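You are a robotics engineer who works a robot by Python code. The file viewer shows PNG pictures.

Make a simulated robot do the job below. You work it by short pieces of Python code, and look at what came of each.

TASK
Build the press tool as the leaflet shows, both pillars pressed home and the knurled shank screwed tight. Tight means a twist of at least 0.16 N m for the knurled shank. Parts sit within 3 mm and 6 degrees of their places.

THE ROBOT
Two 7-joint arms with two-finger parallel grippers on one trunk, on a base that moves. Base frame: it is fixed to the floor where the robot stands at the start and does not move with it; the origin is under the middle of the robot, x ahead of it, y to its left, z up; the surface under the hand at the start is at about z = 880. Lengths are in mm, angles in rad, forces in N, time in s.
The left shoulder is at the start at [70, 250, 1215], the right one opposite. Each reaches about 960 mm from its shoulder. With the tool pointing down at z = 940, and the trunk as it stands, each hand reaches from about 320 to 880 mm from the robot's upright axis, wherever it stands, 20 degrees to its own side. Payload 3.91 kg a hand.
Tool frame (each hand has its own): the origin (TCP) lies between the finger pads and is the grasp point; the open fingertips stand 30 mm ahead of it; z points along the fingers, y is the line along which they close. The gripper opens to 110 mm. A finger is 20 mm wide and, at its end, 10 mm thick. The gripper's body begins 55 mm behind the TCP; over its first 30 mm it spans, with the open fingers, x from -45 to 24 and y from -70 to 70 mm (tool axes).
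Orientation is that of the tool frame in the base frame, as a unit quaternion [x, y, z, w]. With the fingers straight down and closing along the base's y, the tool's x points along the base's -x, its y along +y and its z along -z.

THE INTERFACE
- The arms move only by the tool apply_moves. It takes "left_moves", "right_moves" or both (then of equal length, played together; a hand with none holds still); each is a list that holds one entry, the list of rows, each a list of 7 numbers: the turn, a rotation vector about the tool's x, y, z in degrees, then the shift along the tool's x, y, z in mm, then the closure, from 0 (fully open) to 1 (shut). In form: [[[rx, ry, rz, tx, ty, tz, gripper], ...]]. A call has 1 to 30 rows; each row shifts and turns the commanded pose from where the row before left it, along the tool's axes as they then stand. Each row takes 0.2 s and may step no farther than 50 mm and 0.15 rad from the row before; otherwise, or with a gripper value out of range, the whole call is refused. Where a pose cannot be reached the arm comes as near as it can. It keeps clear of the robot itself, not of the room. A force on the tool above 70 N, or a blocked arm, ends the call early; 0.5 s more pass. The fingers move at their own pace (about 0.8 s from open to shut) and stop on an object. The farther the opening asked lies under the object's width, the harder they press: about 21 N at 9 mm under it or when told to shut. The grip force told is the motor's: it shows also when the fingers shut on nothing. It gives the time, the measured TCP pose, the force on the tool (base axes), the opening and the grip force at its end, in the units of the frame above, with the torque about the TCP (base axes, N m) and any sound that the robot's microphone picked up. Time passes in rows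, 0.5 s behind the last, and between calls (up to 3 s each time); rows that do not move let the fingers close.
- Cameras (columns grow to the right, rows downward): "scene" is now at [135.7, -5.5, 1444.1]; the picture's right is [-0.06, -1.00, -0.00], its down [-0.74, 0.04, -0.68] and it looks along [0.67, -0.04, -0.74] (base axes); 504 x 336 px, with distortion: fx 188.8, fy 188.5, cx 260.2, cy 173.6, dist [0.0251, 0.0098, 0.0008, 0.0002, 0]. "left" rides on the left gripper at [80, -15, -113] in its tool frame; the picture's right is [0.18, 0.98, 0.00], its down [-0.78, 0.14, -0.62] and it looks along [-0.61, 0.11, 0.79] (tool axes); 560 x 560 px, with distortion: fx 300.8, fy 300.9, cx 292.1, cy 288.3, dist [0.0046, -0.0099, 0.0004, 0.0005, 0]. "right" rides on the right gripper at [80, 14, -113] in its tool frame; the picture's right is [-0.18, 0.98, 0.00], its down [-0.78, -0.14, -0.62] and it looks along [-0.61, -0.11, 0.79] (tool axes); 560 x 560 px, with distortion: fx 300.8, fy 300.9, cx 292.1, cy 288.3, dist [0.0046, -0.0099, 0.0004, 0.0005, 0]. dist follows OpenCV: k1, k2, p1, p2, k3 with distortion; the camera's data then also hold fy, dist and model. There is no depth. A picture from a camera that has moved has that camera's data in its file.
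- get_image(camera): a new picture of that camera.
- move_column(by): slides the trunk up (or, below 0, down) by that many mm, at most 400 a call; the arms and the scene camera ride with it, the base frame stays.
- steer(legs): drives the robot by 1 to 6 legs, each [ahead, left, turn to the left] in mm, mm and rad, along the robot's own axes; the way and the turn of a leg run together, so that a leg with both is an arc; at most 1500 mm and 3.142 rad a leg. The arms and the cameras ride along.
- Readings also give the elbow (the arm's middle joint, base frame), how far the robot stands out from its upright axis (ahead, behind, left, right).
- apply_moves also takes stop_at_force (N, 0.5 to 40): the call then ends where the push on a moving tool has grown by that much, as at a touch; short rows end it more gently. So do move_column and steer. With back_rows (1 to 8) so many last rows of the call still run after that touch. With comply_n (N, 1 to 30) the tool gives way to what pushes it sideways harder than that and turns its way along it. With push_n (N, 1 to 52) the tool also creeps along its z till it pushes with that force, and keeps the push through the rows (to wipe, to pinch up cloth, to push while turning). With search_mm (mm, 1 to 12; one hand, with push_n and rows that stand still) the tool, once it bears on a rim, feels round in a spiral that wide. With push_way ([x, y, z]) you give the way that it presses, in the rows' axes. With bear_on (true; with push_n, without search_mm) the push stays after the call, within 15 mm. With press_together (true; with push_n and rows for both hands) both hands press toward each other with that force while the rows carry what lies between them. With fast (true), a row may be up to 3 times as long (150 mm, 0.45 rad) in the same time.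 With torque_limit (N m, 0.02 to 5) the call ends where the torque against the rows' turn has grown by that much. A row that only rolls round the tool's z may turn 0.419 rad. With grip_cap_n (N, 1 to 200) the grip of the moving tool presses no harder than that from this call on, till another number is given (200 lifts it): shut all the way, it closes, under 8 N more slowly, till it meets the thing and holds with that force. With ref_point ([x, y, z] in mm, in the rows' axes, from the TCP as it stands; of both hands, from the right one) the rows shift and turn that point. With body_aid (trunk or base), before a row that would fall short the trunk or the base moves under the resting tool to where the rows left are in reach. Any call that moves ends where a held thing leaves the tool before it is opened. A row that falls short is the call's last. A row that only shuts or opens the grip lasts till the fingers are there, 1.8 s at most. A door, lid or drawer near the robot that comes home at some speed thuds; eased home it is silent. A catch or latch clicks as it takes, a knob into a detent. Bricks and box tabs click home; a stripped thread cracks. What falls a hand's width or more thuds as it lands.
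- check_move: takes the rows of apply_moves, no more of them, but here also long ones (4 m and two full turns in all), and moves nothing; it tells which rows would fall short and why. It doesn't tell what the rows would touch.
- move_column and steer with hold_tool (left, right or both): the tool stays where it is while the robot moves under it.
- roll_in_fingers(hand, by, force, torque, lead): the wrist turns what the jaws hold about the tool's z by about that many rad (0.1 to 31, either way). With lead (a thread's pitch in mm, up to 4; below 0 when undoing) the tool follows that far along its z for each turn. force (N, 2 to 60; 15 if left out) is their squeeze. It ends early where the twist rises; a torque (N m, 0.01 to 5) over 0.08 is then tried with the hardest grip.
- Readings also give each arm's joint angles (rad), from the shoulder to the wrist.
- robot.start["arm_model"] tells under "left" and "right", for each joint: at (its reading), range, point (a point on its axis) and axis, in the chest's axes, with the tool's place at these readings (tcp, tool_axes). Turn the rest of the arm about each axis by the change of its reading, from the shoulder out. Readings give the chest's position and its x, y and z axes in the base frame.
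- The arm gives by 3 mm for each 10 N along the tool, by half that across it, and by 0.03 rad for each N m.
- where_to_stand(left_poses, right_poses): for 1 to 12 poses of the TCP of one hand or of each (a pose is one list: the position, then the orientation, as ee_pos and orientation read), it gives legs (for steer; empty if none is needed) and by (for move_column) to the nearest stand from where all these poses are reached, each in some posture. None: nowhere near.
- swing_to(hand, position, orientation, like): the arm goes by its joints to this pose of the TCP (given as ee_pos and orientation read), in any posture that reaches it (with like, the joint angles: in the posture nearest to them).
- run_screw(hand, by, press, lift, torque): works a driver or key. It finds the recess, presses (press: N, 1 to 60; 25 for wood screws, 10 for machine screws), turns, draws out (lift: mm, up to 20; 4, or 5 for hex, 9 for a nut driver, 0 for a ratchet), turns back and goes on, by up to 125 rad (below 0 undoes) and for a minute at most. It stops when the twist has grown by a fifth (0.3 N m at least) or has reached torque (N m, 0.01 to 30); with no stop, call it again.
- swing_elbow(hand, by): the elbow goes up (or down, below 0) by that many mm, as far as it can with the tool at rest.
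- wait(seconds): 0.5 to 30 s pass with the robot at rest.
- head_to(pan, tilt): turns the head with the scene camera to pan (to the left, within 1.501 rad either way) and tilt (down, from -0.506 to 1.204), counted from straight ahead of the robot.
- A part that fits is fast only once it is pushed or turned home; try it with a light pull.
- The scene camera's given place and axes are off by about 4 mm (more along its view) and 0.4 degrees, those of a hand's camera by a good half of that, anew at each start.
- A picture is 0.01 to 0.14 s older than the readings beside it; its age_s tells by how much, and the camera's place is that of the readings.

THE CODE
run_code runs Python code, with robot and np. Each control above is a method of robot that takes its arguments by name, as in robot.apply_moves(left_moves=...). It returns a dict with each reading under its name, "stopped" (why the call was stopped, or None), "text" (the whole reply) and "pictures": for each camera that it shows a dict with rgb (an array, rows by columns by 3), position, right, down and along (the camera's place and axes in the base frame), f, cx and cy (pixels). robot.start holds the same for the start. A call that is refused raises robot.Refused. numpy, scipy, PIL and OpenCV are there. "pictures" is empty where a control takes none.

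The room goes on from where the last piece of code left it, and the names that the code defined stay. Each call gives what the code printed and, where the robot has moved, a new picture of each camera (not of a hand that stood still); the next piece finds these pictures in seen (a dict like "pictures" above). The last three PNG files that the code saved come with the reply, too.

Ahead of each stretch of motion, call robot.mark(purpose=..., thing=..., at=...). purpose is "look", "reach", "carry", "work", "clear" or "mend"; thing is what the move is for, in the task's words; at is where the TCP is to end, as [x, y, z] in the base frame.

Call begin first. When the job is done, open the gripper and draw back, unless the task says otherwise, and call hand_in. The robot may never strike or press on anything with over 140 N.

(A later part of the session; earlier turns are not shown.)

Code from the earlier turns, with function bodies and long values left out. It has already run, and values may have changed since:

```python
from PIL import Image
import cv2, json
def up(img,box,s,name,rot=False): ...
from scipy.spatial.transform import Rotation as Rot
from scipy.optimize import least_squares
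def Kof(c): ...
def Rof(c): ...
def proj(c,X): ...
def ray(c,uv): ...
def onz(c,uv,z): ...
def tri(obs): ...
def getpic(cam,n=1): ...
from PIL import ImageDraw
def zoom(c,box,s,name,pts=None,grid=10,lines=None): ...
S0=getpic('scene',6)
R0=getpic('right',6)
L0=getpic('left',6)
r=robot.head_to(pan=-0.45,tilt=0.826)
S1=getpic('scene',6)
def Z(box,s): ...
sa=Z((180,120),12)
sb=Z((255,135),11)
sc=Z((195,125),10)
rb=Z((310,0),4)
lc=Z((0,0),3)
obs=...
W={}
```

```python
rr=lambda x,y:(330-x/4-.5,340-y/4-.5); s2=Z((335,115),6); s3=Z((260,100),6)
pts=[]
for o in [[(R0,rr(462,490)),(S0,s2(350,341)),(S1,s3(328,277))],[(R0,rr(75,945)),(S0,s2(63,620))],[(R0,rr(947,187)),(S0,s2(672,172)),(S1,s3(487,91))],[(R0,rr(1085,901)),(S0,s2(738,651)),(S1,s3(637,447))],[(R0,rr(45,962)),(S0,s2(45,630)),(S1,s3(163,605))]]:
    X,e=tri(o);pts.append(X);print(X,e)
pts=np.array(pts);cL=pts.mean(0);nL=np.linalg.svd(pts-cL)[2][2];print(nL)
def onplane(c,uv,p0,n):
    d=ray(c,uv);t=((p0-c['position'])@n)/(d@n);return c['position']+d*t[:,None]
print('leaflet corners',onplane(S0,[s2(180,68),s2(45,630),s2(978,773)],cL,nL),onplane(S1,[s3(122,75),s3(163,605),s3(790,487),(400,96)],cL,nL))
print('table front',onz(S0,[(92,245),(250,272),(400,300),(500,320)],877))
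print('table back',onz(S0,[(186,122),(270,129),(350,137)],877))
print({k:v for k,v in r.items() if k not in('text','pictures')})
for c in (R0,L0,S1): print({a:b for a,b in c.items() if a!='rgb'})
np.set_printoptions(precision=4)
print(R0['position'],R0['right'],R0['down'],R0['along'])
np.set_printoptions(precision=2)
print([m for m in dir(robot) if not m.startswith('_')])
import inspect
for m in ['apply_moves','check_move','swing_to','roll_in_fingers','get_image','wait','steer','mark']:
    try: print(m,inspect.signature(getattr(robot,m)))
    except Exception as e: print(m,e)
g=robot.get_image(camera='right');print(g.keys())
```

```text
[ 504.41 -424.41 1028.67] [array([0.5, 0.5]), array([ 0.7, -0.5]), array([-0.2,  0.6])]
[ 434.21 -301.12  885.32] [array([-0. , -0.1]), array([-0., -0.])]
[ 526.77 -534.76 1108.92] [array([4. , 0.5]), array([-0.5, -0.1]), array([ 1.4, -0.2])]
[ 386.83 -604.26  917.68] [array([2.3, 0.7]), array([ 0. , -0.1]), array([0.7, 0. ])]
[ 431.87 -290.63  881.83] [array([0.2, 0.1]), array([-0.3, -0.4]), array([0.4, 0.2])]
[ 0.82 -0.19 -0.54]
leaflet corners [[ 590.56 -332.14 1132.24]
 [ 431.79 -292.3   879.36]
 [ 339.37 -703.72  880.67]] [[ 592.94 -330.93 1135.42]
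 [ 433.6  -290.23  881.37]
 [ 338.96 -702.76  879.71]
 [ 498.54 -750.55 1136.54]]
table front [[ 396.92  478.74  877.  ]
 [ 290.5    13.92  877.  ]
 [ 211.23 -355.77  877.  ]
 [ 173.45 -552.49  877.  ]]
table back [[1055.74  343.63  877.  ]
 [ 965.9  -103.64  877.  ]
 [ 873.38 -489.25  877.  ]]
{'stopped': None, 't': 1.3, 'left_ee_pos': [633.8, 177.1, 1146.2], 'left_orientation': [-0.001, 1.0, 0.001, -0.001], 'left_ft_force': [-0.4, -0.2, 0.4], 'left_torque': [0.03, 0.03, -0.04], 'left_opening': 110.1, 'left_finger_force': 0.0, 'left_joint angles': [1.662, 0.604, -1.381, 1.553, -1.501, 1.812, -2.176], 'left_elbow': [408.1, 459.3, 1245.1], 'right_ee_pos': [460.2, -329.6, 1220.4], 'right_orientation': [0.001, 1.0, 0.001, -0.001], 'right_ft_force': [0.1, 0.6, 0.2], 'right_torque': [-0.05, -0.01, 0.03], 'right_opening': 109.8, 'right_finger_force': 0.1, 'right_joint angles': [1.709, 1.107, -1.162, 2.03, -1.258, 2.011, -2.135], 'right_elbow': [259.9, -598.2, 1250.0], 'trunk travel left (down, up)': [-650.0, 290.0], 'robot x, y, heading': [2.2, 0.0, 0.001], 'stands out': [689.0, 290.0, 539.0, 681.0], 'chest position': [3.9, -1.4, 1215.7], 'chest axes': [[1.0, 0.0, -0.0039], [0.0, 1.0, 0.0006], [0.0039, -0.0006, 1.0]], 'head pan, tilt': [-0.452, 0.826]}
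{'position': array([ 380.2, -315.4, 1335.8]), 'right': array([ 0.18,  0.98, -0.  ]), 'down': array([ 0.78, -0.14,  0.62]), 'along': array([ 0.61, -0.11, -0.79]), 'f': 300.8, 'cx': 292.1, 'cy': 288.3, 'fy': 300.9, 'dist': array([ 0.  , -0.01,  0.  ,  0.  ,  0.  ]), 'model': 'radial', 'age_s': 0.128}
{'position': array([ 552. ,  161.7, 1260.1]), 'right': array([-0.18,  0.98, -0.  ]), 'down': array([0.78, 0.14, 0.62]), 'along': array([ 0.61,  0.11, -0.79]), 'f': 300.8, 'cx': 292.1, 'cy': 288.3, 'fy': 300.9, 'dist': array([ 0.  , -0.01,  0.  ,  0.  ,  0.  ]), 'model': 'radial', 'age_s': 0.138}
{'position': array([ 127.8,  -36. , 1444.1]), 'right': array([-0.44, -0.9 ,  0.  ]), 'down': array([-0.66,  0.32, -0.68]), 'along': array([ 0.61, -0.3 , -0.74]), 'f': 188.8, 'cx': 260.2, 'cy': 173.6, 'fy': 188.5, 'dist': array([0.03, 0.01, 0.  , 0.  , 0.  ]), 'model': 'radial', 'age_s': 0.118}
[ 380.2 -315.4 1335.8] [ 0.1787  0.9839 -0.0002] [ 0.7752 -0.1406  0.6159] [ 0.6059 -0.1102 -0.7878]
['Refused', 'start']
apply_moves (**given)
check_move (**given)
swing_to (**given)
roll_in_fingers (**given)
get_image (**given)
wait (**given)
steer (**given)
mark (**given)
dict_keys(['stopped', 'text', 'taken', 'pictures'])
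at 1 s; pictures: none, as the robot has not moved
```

```python
L1=getpic('left',4);R1=getpic('right',1)
print(L1['position'],R1['position'])
AM=robot.start['arm_model']
def fk(side,q):
    m=AM[side];T=np.eye(4);pts=[]
    for i in range(7):
        a=np.array(m['axis'][i]);a=a/np.linalg.norm(a);p=np.array(m['point'][i])
        pts.append(T[:3,:3]@p+T[:3,3])
        Rm=Rot.from_rotvec(a*(q[i]-m['at'][i])).as_matrix();E=np.eye(4);E[:3,:3]=Rm;E[:3,3]=p-Rm@p;T=T@E
    return T[:3,:3]@np.array(m['tcp'])+T[:3,3],T[:3,:3]@np.array(m['tool_axes']).T,np.array(pts)
def Rz(deg): return Rot.from_euler('z',deg,degrees=True).as_matrix()
RD=np.diag([-1.,1,-1])
def Ryaw(deg): return Rz(deg)@RD
LO,HI=np.array(AM['left']['range']).T
def ik(stand,p,Rw,q0,ez=None):
    x,y,h,z=stand;Rb=Rz(np.degrees(h));o=np.array([x,y,z])+Rb@np.array([2,-1.4,0])
    pc=Rb.T@(np.array(p)-o);Rc=Rb.T@Rw
    def f(q):
        t,Rm,pt=fk('left',q)
        return np.r_[t-pc,300*Rot.from_matrix(Rc.T@Rm).as_rotvec(),0.02*(pt[3][2]-(30 if ez is None else ez)),0.05*(q-q0)]
    s=least_squares(f,np.clip(q0,LO+.01,HI-.01),bounds=(LO,HI))
    t,Rm,pt=fk('left',s.x)
    return s.x,np.linalg.norm(s.fun[:6]),pt@Rb.T+o
keys={'pA':((629,-77,940),79),'hA':((442,-64,940),77),'hB':((411,-202,940),77),'d2':((600,-224,940),40),'grey':((785,-367,910),129),'yel':((890,31,910),-18),'spr2':((771,60,930),40),'spr1':((637,107,930),40),'top':((533,119,950),257),'topP':((426,-133,1050),77),'shank':((590,-274,935),230)}
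for stand in [(0,-170,-0.5,1215),(20,-86,-0.7,1215),(0,-40,-0.85,1215)]:
    print(stand)
    for k,(p,yw) in keys.items():
        q0=np.array(AM['left']['at']);q0[6]=np.clip(np.radians(yw+70)-3.08,-2.9,2.9)
        q,e,pt=ik(stand,p,Ryaw(yw),q0);print('  ',k,round(e,1),q,pt[3].round())
zoom(S0,(120,0,330,140),6,'a.png')
zoom(S1,(260,0,400,130),8,'b.png')
zoom(S1,(0,20,140,180),7,'c.png')
```

```text
[ 552.4  161.9 1260.4] [ 380.7 -315.2 1335.9]
(0, -170, -0.5, 1215)
   pA 0.0 [ 1.8   1.17 -2.09  1.94 -1.6   1.26 -0.51] [ 502.  251. 1245.]
   hA 0.0 [ 1.89  1.28 -2.26  2.48 -1.82  1.27 -0.08] [ 473.  287. 1245.]
   hB 0.0 [ 1.7   0.79 -2.01  2.36 -1.76  1.26  0.28] [ 566.  114. 1245.]
   d2 0.0 [ 1.7   0.82 -1.97  1.86 -1.57  1.25 -0.92] [ 563.  126. 1245.]
   grey 0.0 [ 1.68  0.2  -2.38  0.79 -0.88  1.13 -0.01] [ 556. -114. 1245.]
   yel 5.9 [ 1.39  0.93 -1.58  0.87 -1.56  1.38 -3.  ] [ 547.  166. 1169.]
   spr2 0.0 [ 1.83  1.21 -2.19  1.46 -1.43  1.22 -1.75] [ 490.  267. 1245.]
   spr1 0.0 [-0.16  1.66 -0.17  1.91 -1.6   1.23 -1.6 ] [ 391.  355. 1245.]
   top 0.0 [ 1.18  1.81 -1.48  2.23 -1.68  1.29  2.29] [ 308.  394. 1245.]
   topP 0.0 [ 1.72  1.1  -1.65  2.48 -1.48  1.55  0.08] [ 519.  226. 1245.]
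   shank 0.0 [ 1.68  0.69 -1.97  1.8  -1.55  1.24  2.45] [ 574.   76. 1245.]
(20, -86, -0.7, 1215)
   pA 0.0 [ 1.89  1.29 -2.19  2.07 -1.64  1.26 -0.3 ] [ 572.  271. 1245.]
   hA 15.8 [ 1.79  1.25 -2.18  2.51 -1.83  1.29  0.17] [ 580.  259. 1235.]
   hB 0.0 [ 1.69  0.77 -2.01  2.36 -1.76  1.27  0.5 ] [ 631.   73. 1245.]
   d2 0.0 [ 1.71  0.91 -1.99  1.93 -1.59  1.26 -0.74] [ 626.  127. 1245.]
   grey 0.0 [ 1.68  0.39 -2.27  0.91 -1.05  1.14  0.18] [ 607.  -76. 1245.]
   yel 0.0 [ 1.8   1.12 -2.29  1.15 -1.25  1.15 -2.84] [ 602.  213. 1245.]
   spr2 0.0 [ 2.21  1.42 -2.55  1.67 -1.51  1.22 -1.55] [ 537.  319. 1245.]
   spr1 0.0 [ 1.1   1.77 -1.45  2.1  -1.67  1.23 -1.4 ] [ 446.  399. 1245.]
   top 0.0 [ 1.33  1.97 -1.67  2.41 -1.75  1.29  2.5 ] [ 372.  436. 1245.]
   topP 1.5 [ 1.71  1.07 -1.63  2.51 -1.47  1.56  0.35] [ 611.  187. 1244.]
   shank 0.0 [ 1.69  0.78 -1.98  1.84 -1.57  1.24  2.62] [ 631.   74. 1245.]
(0, -40, -0.85, 1215)
   pA 0.0 [ 2.09  1.39 -2.39  2.05 -1.64  1.26 -0.28] [ 579.  272. 1245.]
   hA 10.1 [ 1.94  1.35 -2.33  2.51 -1.83  1.28  0.22] [ 588.  255. 1239.]
   hB 0.0 [ 1.71  0.89 -2.02  2.33 -1.74  1.26  0.5 ] [ 631.   73. 1245.]
   d2 0.0 [ 1.74  1.02 -2.02  1.9  -1.58  1.26 -0.74] [ 628.  127. 1245.]
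   grey 0.0 [ 1.69  0.49 -2.33  0.86 -0.99  1.14  0.16] [ 600.  -81. 1245.]
   yel 0.0 [ 1.88  1.25 -2.39  1.14 -1.24  1.15 -2.82] [ 605.  218. 1245.]
   spr2 0.0 [ 0.03  1.66 -0.37  1.67 -1.51  1.22 -1.53] [ 543.  324. 1245.]
   spr1 0.0 [ 1.27  1.89 -1.63  2.1  -1.67  1.23 -1.36] [ 456.  405. 1245.]
   top 0.0 [ 1.38  2.08 -1.73  2.41 -1.75  1.29  2.54] [ 386.  443. 1245.]
   topP 0.0 [ 1.75  1.18 -1.68  2.49 -1.48  1.55  0.36] [ 615.  185. 1245.]
   shank 0.0 [ 1.71  0.89 -2.    1.81 -1.56  1.24  2.62] [ 631.   74. 1245.]
at 1 s; pictures: a.png, b.png, c.png
```

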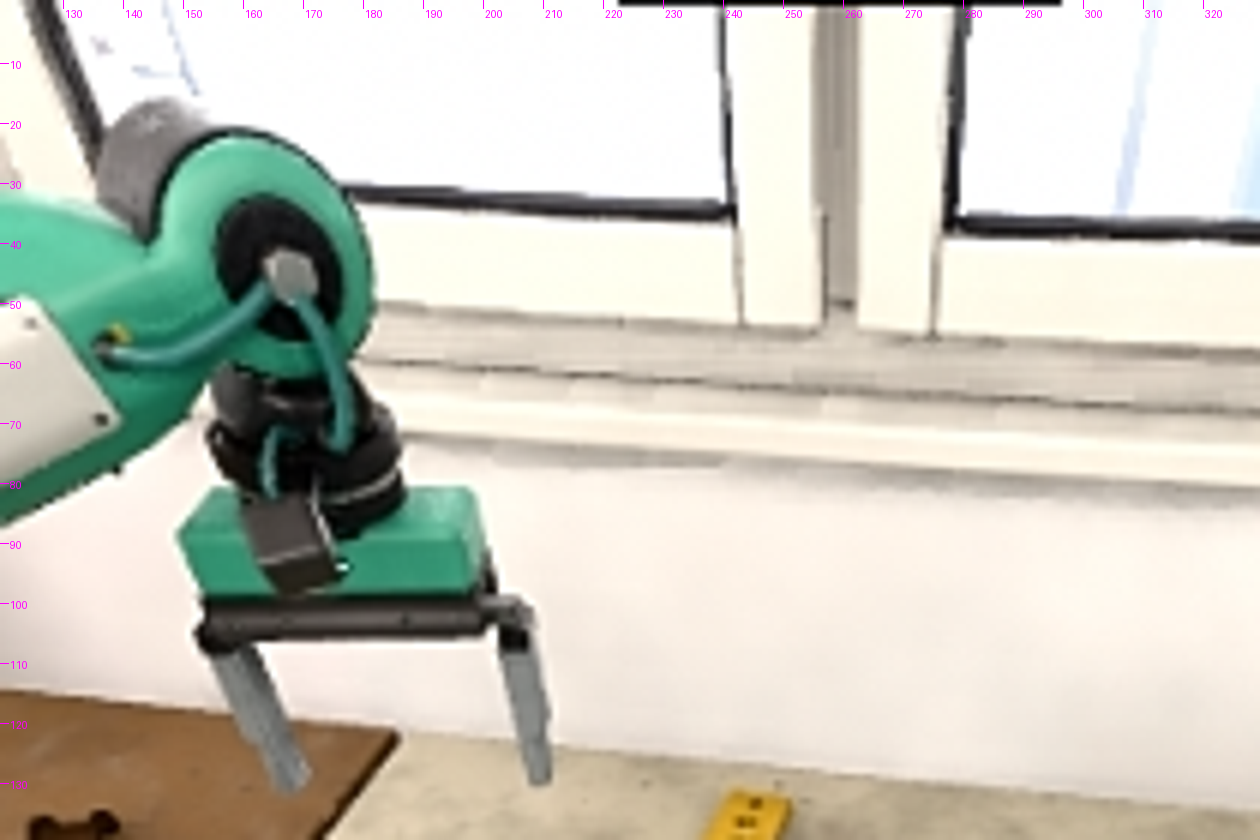

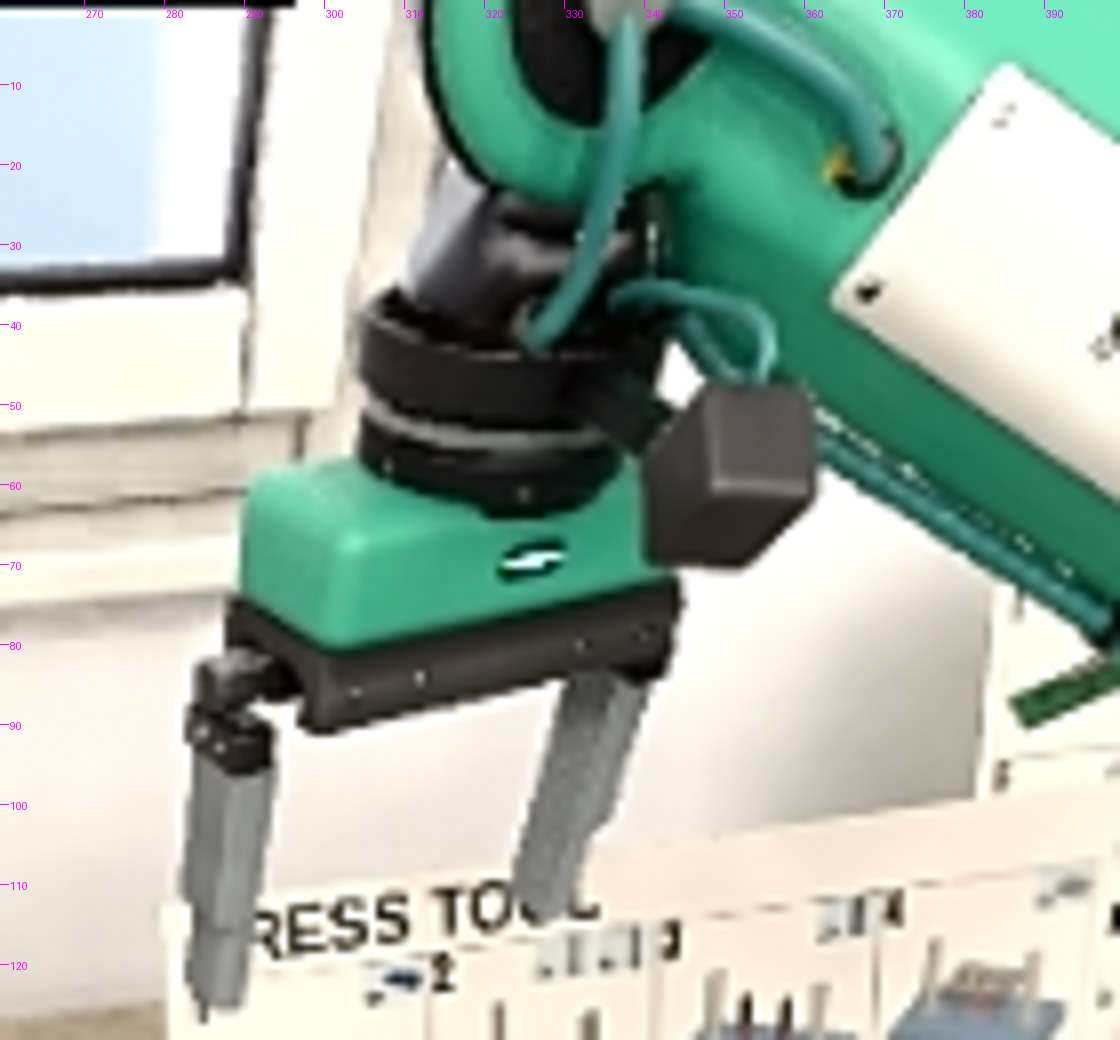

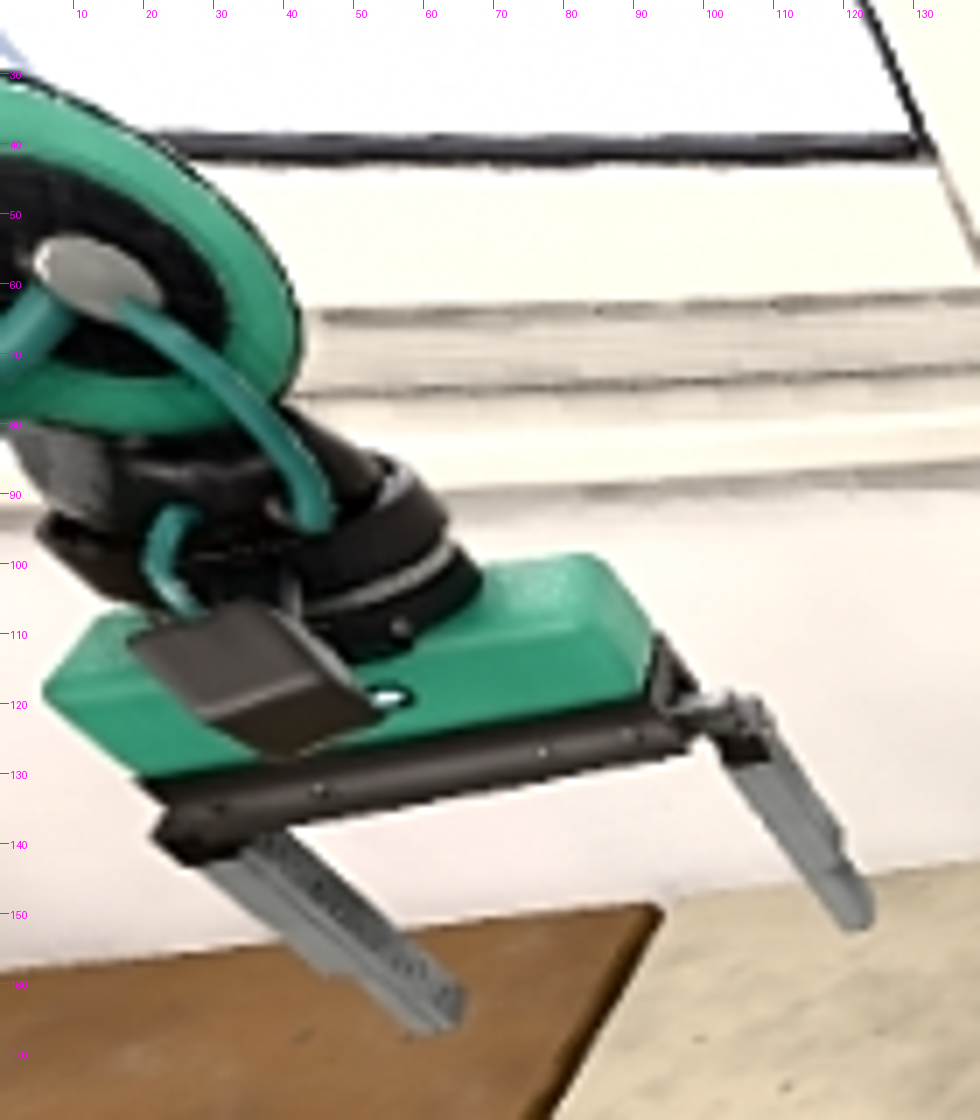

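```python
robot.mark(purpose='look',thing='free room to the right of the robot',at=[633.8,177.1,1146.2])
r=robot.head_to(pan=-1.45,tilt=0.75)
S2=getpic('scene',3)
zoom(S2,(0,0,504,336),2.5,'a.png',grid=50,pts=proj(S2,[(-114,-886,1250),(190,-746,1220),(-56,-530,0),(-56,-530,300)]))
```

```text
at 3 s; pictures: scene, a.png
```

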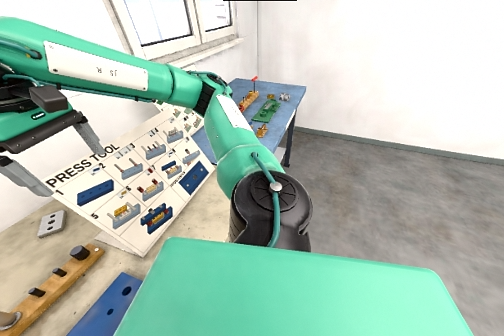

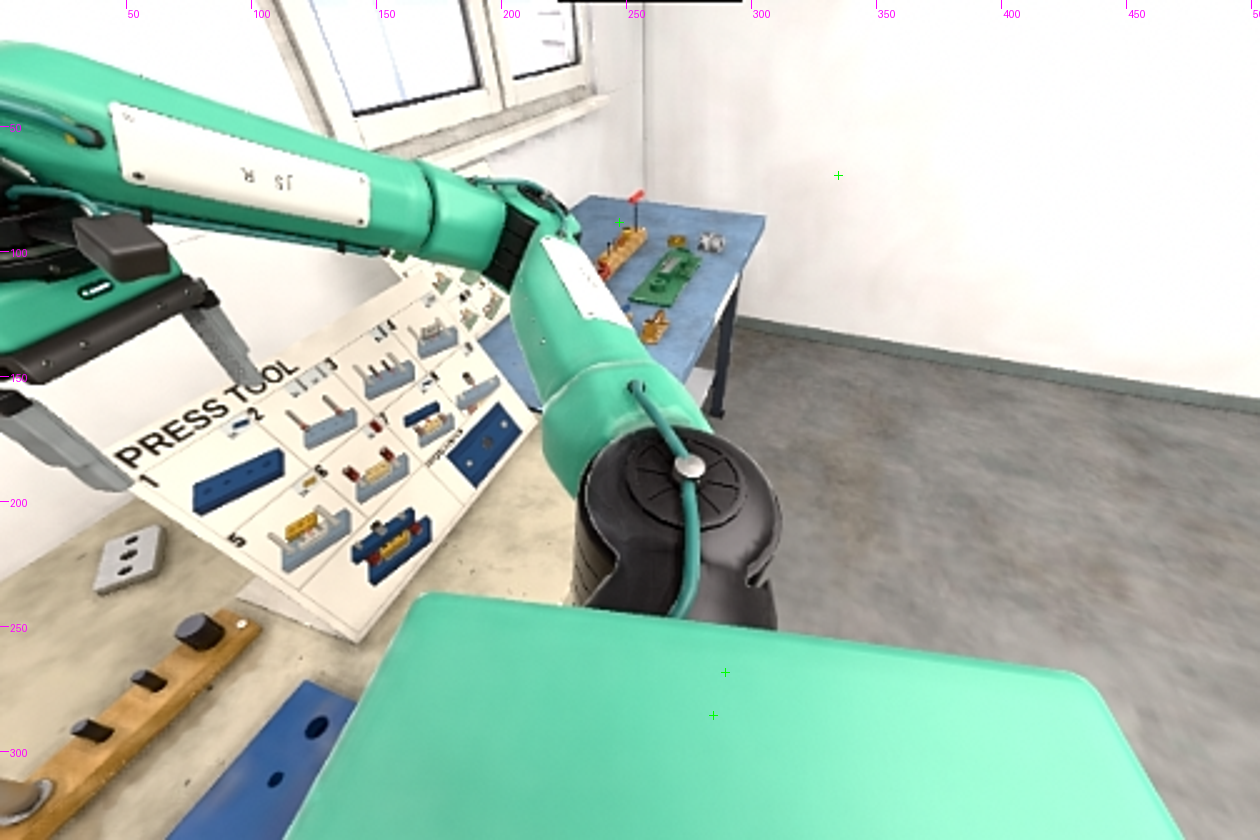

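```python
state={}
def upd(r):
    for k,v in r.items():
        if k not in('pictures',): state[k]=v
    return r
def pose(): return np.array(state['left_ee_pos'],float),Rot.from_quat(state['left_orientation']).as_matrix()
def yawof(Rm): 
    M=Rm@RD; return np.degrees(np.arctan2(M[1,0],M[0,0]))
def rep(r=None):
    p,Rm=pose()
    print('t',state['t'],'stop',state['stopped'],'| p',p,'yaw %.2f'%yawof(Rm),'z',np.round(Rm[:,2],4).tolist(),'F',state['left_ft_force'],'T',state['left_torque'],'open',state['left_opening'],'gf',state['left_finger_force'])
    print('   q',state['left_joint angles'],'elbow',state['left_elbow'],'base',state['robot x, y, heading'],'chest',state['chest position'])
upd(r)
def leg_to(x,y,h):
    x0,y0,h0=state['robot x, y, heading'];th=h-h0
    d=Rz(-np.degrees(h0))[:2,:2]@np.array([x-x0,y-y0])
    if abs(th)<1e-4: return [float(d[0]),float(d[1]),0.]
    V=np.array([[np.sin(th),-(1-np.cos(th))],[1-np.cos(th),np.sin(th)]])/th
    a=np.linalg.solve(V,d);return [float(a[0]),float(a[1]),float(th)]
robot.mark(purpose='look',thing='base plate and rack',at=[633.8,177.1,1146.2])
upd(robot.head_to(pan=0.55,tilt=0.85))
robot.mark(purpose='reach',thing='thin pillar (drive to the work stand)',at=[633.8,177.1,1146.2])
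lg=leg_to(-56,-236,-0.5);print(lg)
r=upd(robot.steer(legs=[lg],hold_tool='left'));print(r['text'])
```

```text
[1.8948550965861464, -245.6239899833239, -0.501]
t: 10.7
left_ee_pos: [624.2, 191.7, 1145.9]
left_orientation: [-0.013, 1.0, -0.001, 0.0]
left_ft_force: [-0.6, 0.3, 0.9]
left_torque: [0.0, -0.02, 0.02]
left_opening: 110.1
left_finger_force: 0.1
left_joint angles: [1.651, 1.648, -1.314, 1.58, -1.573, 1.906, -2.707]
left_elbow: [291.0, 312.2, 1215.6]
right_ee_pos: [203.2, -741.9, 1221.2]
right_orientation: [0.235, 0.972, 0.001, -0.001]
right_ft_force: [0.2, 0.1, 0.0]
right_torque: [0.02, 0.01, 0.01]
right_opening: 109.8
right_finger_force: 0.0
right_joint angles: [1.716, 1.103, -1.164, 2.023, -1.255, 2.014, -2.136]
right_elbow: [-94.8, -894.8, 1244.7]
trunk travel left (down, up): [-647.0, 293.0]
robot x, y, heading: [-57.1, -240.4, -0.472]
stands out: [516.0, 290.0, 762.0, 678.0]
chest position: [-53.9, -241.1, 1212.2]
chest axes: [[0.8897, -0.4565, -0.0025], [0.4565, 0.8897, -0.0006], [0.0025, -0.0006, 1.0]]
head pan, tilt: [0.55, 0.848]
at 11 s; pictures: scene, right, left
```

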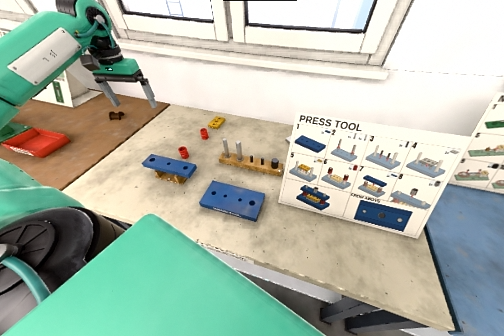

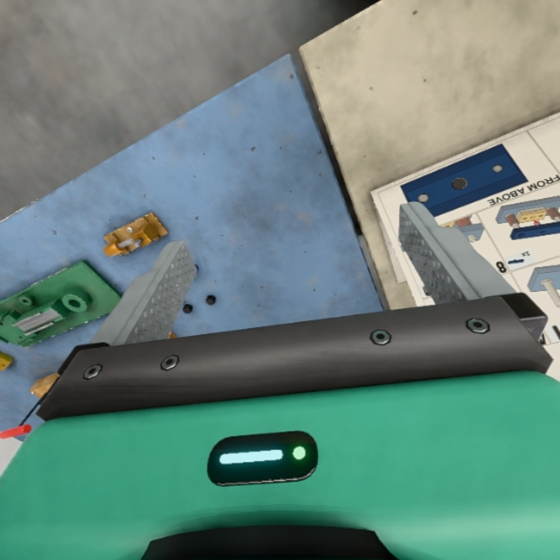

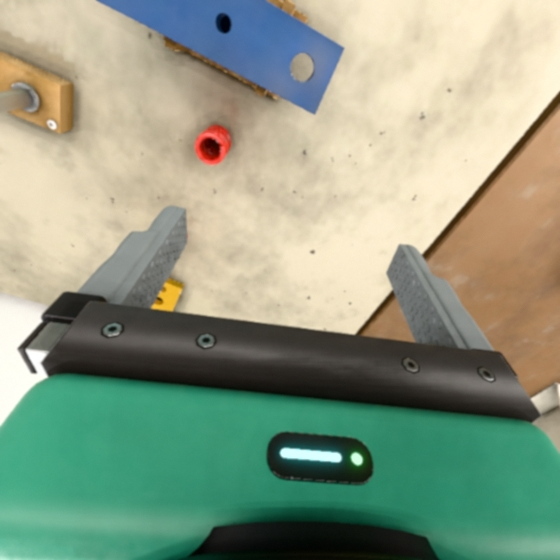

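```python
VIEWS={}
def snap(name,n=4):
    c=getpic('left',n);p,Rm=pose();c['tp']=p;c['tR']=Rm;c['open']=state['left_opening'];VIEWS[name]=c;return c
L2=snap('L2');S3=getpic('scene',6)
L0['tp']=np.array(robot.start['left_ee_pos']);L0['tR']=Rot.from_quat(robot.start['left_orientation']).as_matrix();VIEWS['L0']=L0
for c in (L0,L2):
    print(c['tR'].T@(c['position']-c['tp']),np.round(Rof(c)@c['tR'],4).tolist())
def tool2w(c,X): return c['tp']+np.atleast_2d(X)@c['tR'].T
fl=[]
for s in(-1,1):
    fl.append(proj(L2,tool2w(L2,[(10,s*55,-50),(10,s*55,30),(-10,s*55,30),(-10,s*55,-50)])))
    fl.append(proj(L2,tool2w(L2,[(10,s*55,30),(10,s*65,30),(10,s*65,0)])))
zoom(L2,(70,190,210,320),8,'a.png',lines=fl)
zoom(L2,(370,230,510,360),8,'b.png',lines=fl)
zoom(S3,(130,105,300,230),7,'c.png',pts=proj(S3,list(W.values())))
```

```text
[  81.66  -14.94 -113.94] [[0.1763, 0.9843, 0.0004], [-0.7746, 0.139, -0.6169], [-0.6073, 0.1085, 0.787]]
[  80.61  -14.93 -112.37] [[0.1804, 0.9836, -0.0015], [-0.775, 0.1412, -0.6159], [-0.6056, 0.1123, 0.7878]]
at 11 s; pictures: a.png, b.png, c.png
```

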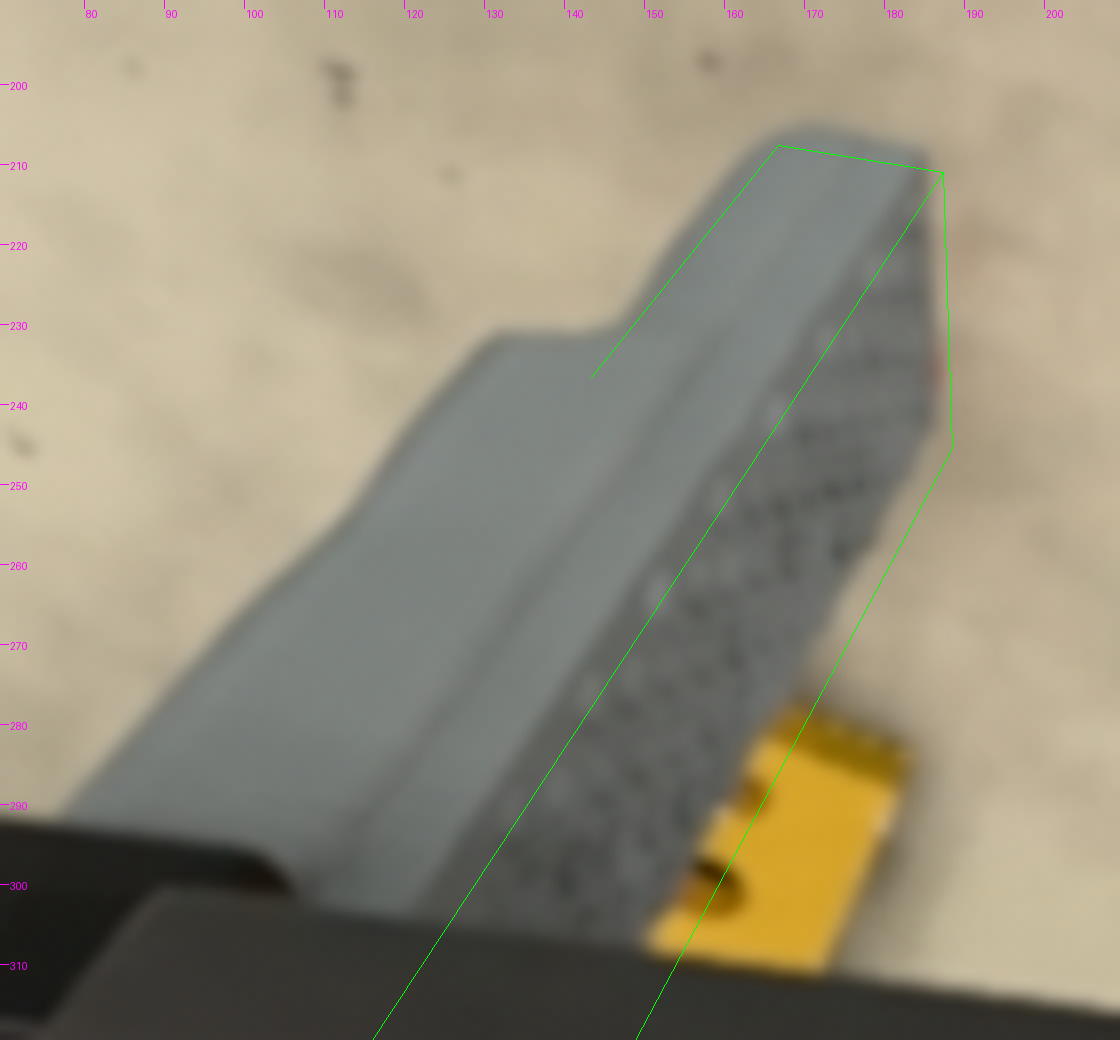

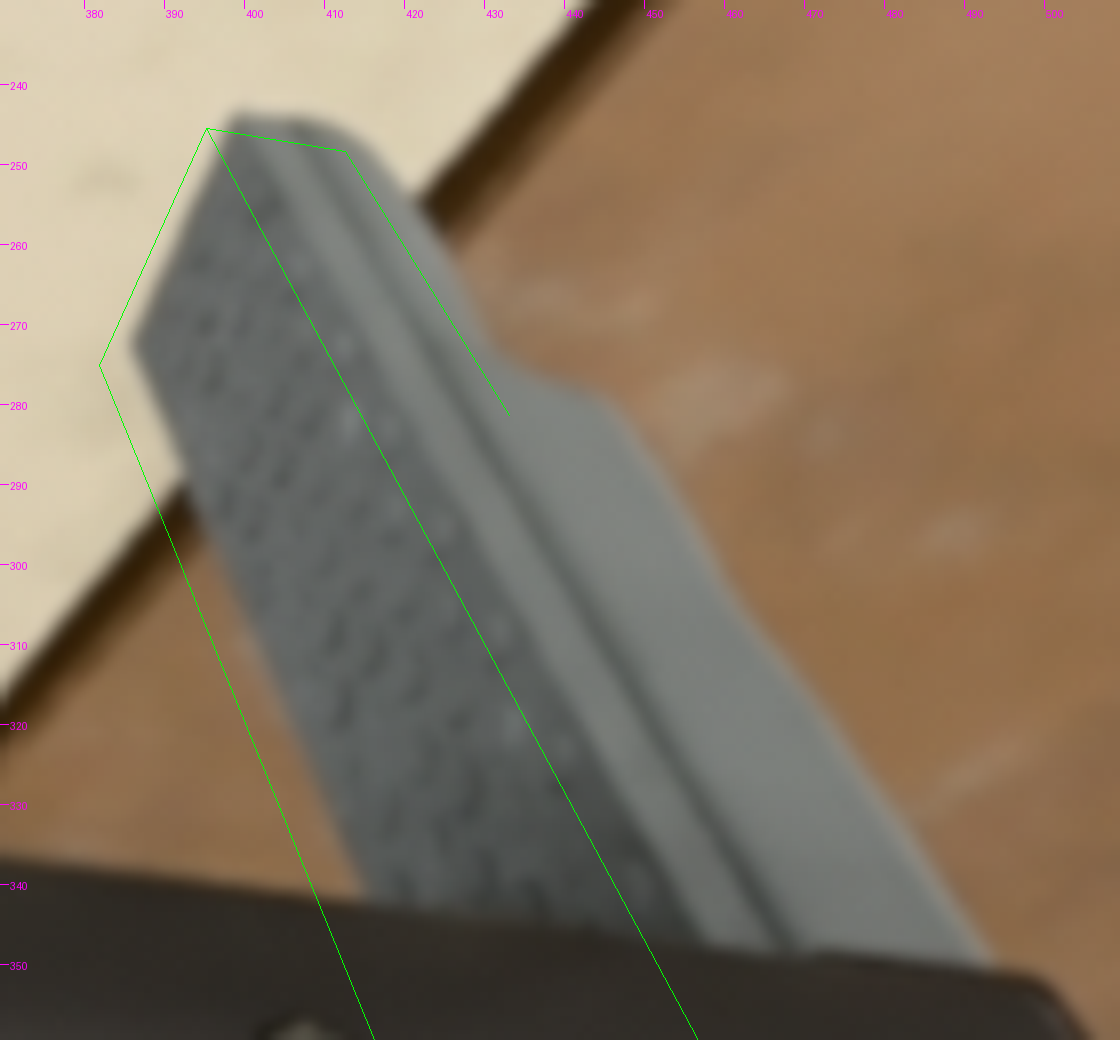

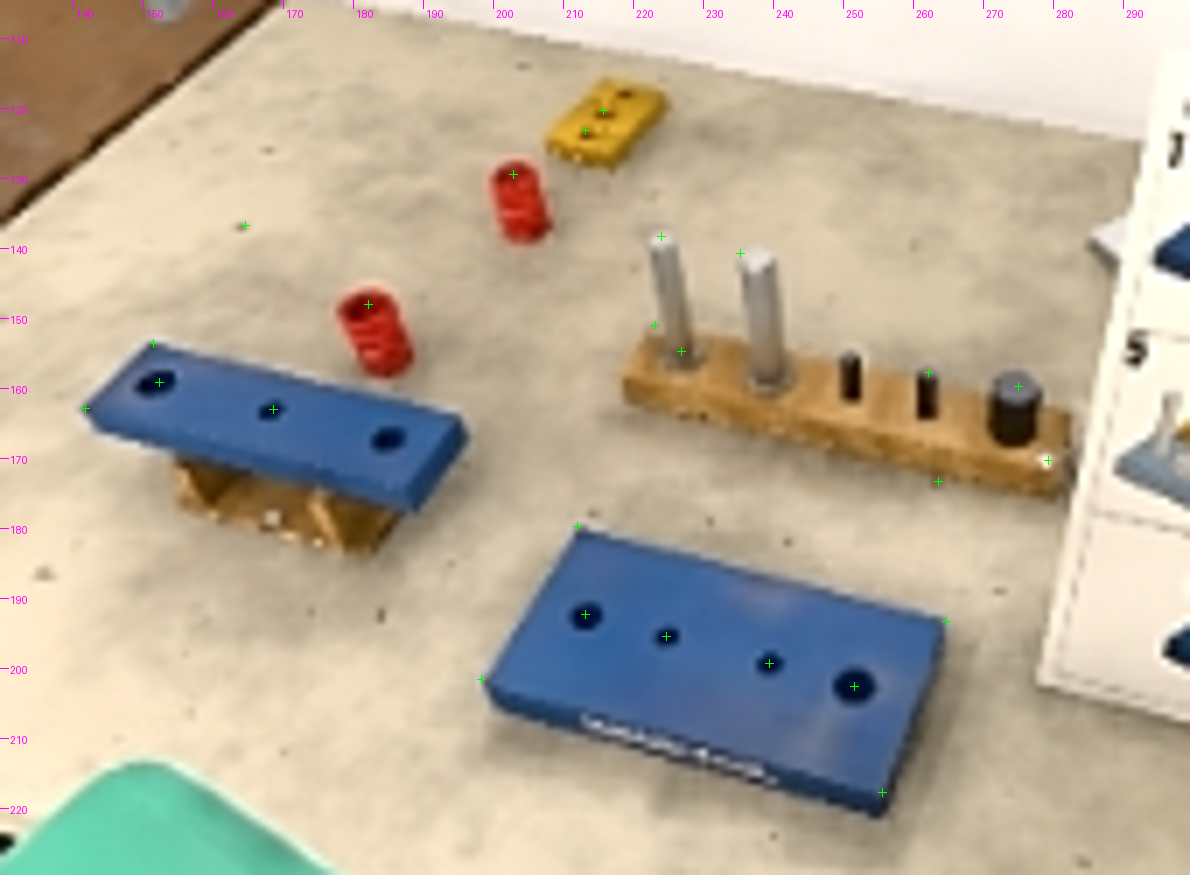

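```python
from scipy.spatial.transform import Slerp
G={'g':0.0}
def clos(w): return float(np.clip(1-w/110.,0,1))
def plan(wps,v=40.,w=0.125,blend=25.,acc=2.5,start=None):
    """wps: list of (pos,R or yaw or None,closure or None) -> smooth list of poses"""
    p0,R0_=pose() if start is None else start
    Ps=[p0];Rs=[R0_];Gs=[G['g']]
    for p,Rm,g in wps:
        Rm=Rs[-1] if Rm is None else (Ryaw(Rm) if np.isscalar(Rm) else Rm)
        Ps.append(np.array(p,float));Rs.append(Rm);Gs.append(Gs[-1] if g is None else g)
    seg=[max(np.linalg.norm(Ps[i+1]-Ps[i])/v,Rot.from_matrix(Rs[i].T@Rs[i+1]).magnitude()/w,1e-3) for i in range(len(wps))]
    S=np.r_[0,np.cumsum(seg)];T=S[-1];sl=Slerp(S,Rot.from_matrix(Rs));Ps=np.array(Ps)
    a=min(acc,T);n=int(np.ceil(T+a)) if T>1 else 2
    tt=np.linspace(0,1,n+1);fa=min(.5,a/n)
    sp=np.minimum(1,np.minimum((tt[1:]+tt[:-1])/2,1-(tt[1:]+tt[:-1])/2)/fa);s=np.cumsum(sp)/sp.sum()*T
    out=[];b=blend/v
    for x in s:
        x=min(x,T);h=min(b,x,T-x);xs=np.linspace(x-h,x+h,9)
        p=np.array([np.interp(xs,S,Ps[:,k]).mean() for k in range(3)])
        out.append((p,sl(x).as_matrix(),float(np.interp(x,S,Gs))))
    return out
def torows(poses,start=None):
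    p,Rm=pose() if start is None else start
    rows=[]
    for q,Rq,g in poses:
        rows.append([*map(float,np.degrees(Rot.from_matrix(Rm.T@Rq).as_rotvec())),*map(float,Rm.T@(q-p)),g]);p,Rm=q,Rq
    return rows
def run(rows,**kw):
    for i in range(0,len(rows),30):
        r=upd(robot.apply_moves(left_moves=[rows[i:i+30]],**kw));G['g']=rows[i:i+30][-1][6]
        if r['stopped']: break
    rep();extra(r);return r
def extra(r):
    std=('t:','left_','right_','trunk','robot x','stands','chest','head')
    for l in r['text'].split('\n'):
        if not l.startswith(std): print('   >>',l)
def check(rows):
    r=robot.check_move(left_moves=[rows[:30]]);print(len(rows),'rows:',r['text']);return r
rows=torows(plan([((629,-77,1045),79,clos(46))]))
r=check(rows)
robot.mark(purpose='reach',thing='thin pillar',at=[629,-77,1045])
r=run(rows)
V=snap('a1')
zoom(V,(0,0,560,360),2.2,'a.png',grid=50,pts=proj(V,list(W.values())))
```

```text
14 rows: every row is in reach
t 15.0 stop None | p [ 628.2  -75.9 1046.8] yaw 79.45 z [-0.0013, 0.0015, -1.0] F [-0.1, 0.6, -0.4] T [-0.01, -0.01, -0.01] open 46.4 gf 0.1
   q [1.463, 1.279, -1.377, 1.817, -1.581, 1.663, -0.749] elbow [411.8, 226.0, 1205.3] base [-57.1, -240.3, -0.472] chest [-52.8, -241.4, 1214.9]
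   >> left joints allow a turn about the tool's z of: [2.094, -3.665]
at 15 s; pictures: scene, left, a.png
```

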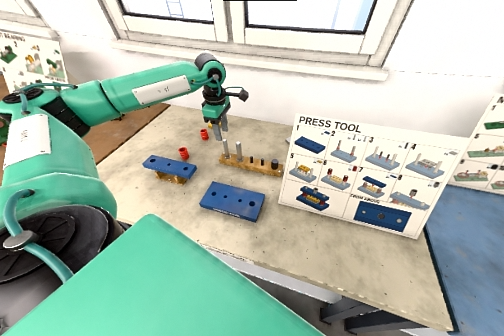

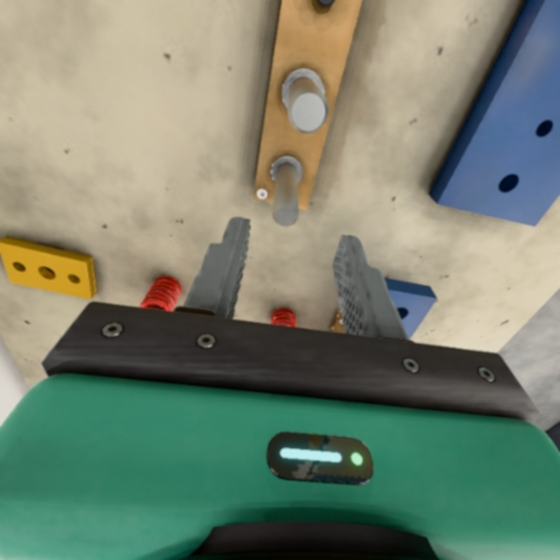

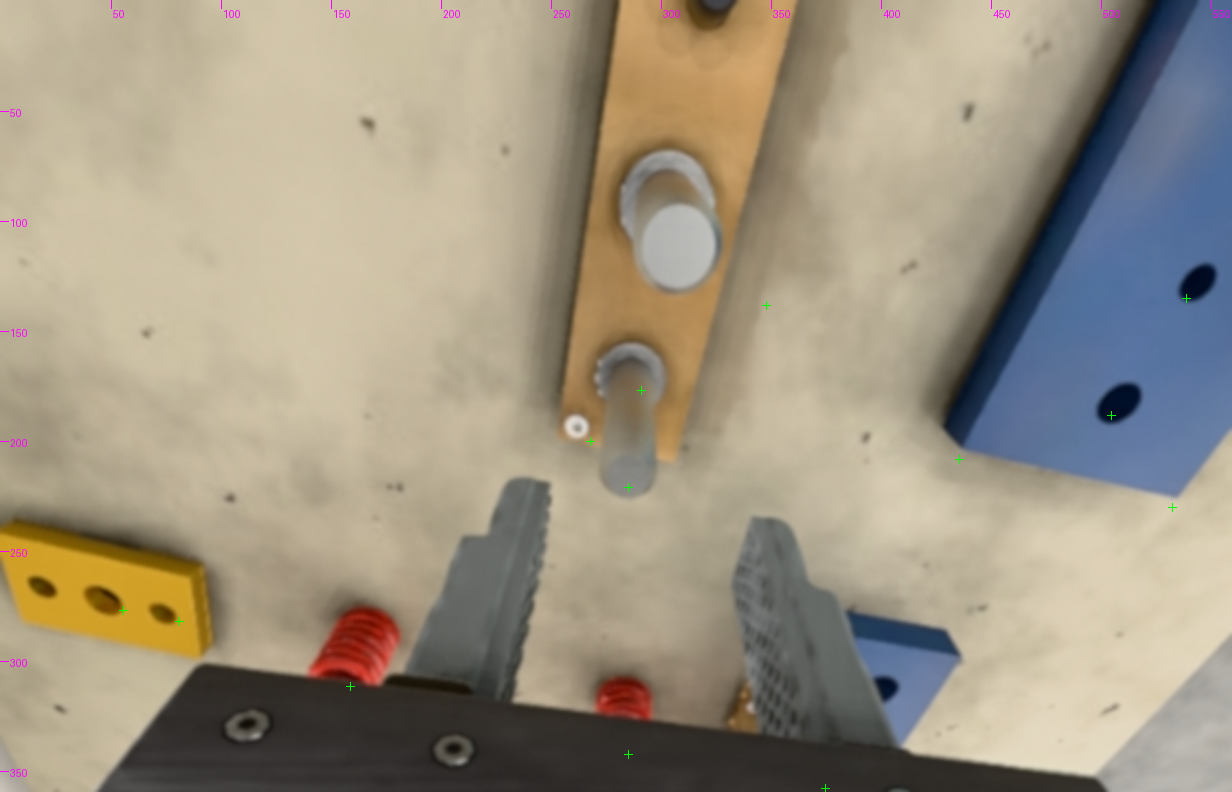

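```python
for k,c in VIEWS.items():
    print(k,c['tR'].T@(c['position']-c['tp']),np.round(Rof(c)@c['tR'],4).tolist())
from scipy import ndimage as ndi
def gray(c): return c['rgb'].astype(float).mean(2)
def specks(c,s1=1.3,s2=3.5,th=5.):
    g=gray(c);d=ndi.gaussian_filter(g,s2)-ndi.gaussian_filter(g,s1)
    rgb=c['rgb'].astype(float);sm=ndi.gaussian_filter(rgb,(2.5,2.5,0))
    tb=(sm[...,0]>110)&(sm[...,0]-sm[...,2]>12)&(sm[...,0]-sm[...,2]<62)&(abs(sm[...,0]-sm[...,1]-10)<12)
    tb=ndi.binary_erosion(tb,iterations=5,border_value=0)
    mx=(d==ndi.maximum_filter(d,7))&(d>th)&tb;out=[]
    for v,u in zip(*np.nonzero(mx)):
        w=np.clip(d[v-4:v+5,u-4:u+5]-0.4*d[v,u],0,None)
        cy,cx=ndi.center_of_mass(w);out.append((u-4+cx,v-4+cy,d[v,u]))
    return np.array(out).reshape(-1,3)
for k,c in VIEWS.items():
    c['sp']=specks(c,th=3.5);print(k,len(c['sp']))
R0['sp']=specks(R0,th=3.5)
zoom(V,(0,0,560,360),2.2,'a.png',grid=50,pts=V['sp'][:,:2])
zoom(V,(240,55,360,235),6,'b.png')
zoom(V,(205,205,375,325),7,'c.png')
```

```text
L2 [  80.61  -14.93 -112.37] [[0.1804, 0.9836, -0.0015], [-0.775, 0.1412, -0.6159], [-0.6056, 0.1123, 0.7878]]
L0 [  81.66  -14.94 -113.94] [[0.1763, 0.9843, 0.0004], [-0.7746, 0.139, -0.6169], [-0.6073, 0.1085, 0.787]]
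a1 [  81.28  -13.77 -114.03] [[0.177, 0.9842, 0.0005], [-0.7755, 0.1398, -0.6157], [-0.6061, 0.1086, 0.788]]
L2 88
L0 115
a1 53
at 15 s; pictures: a.png, b.png, c.png
```

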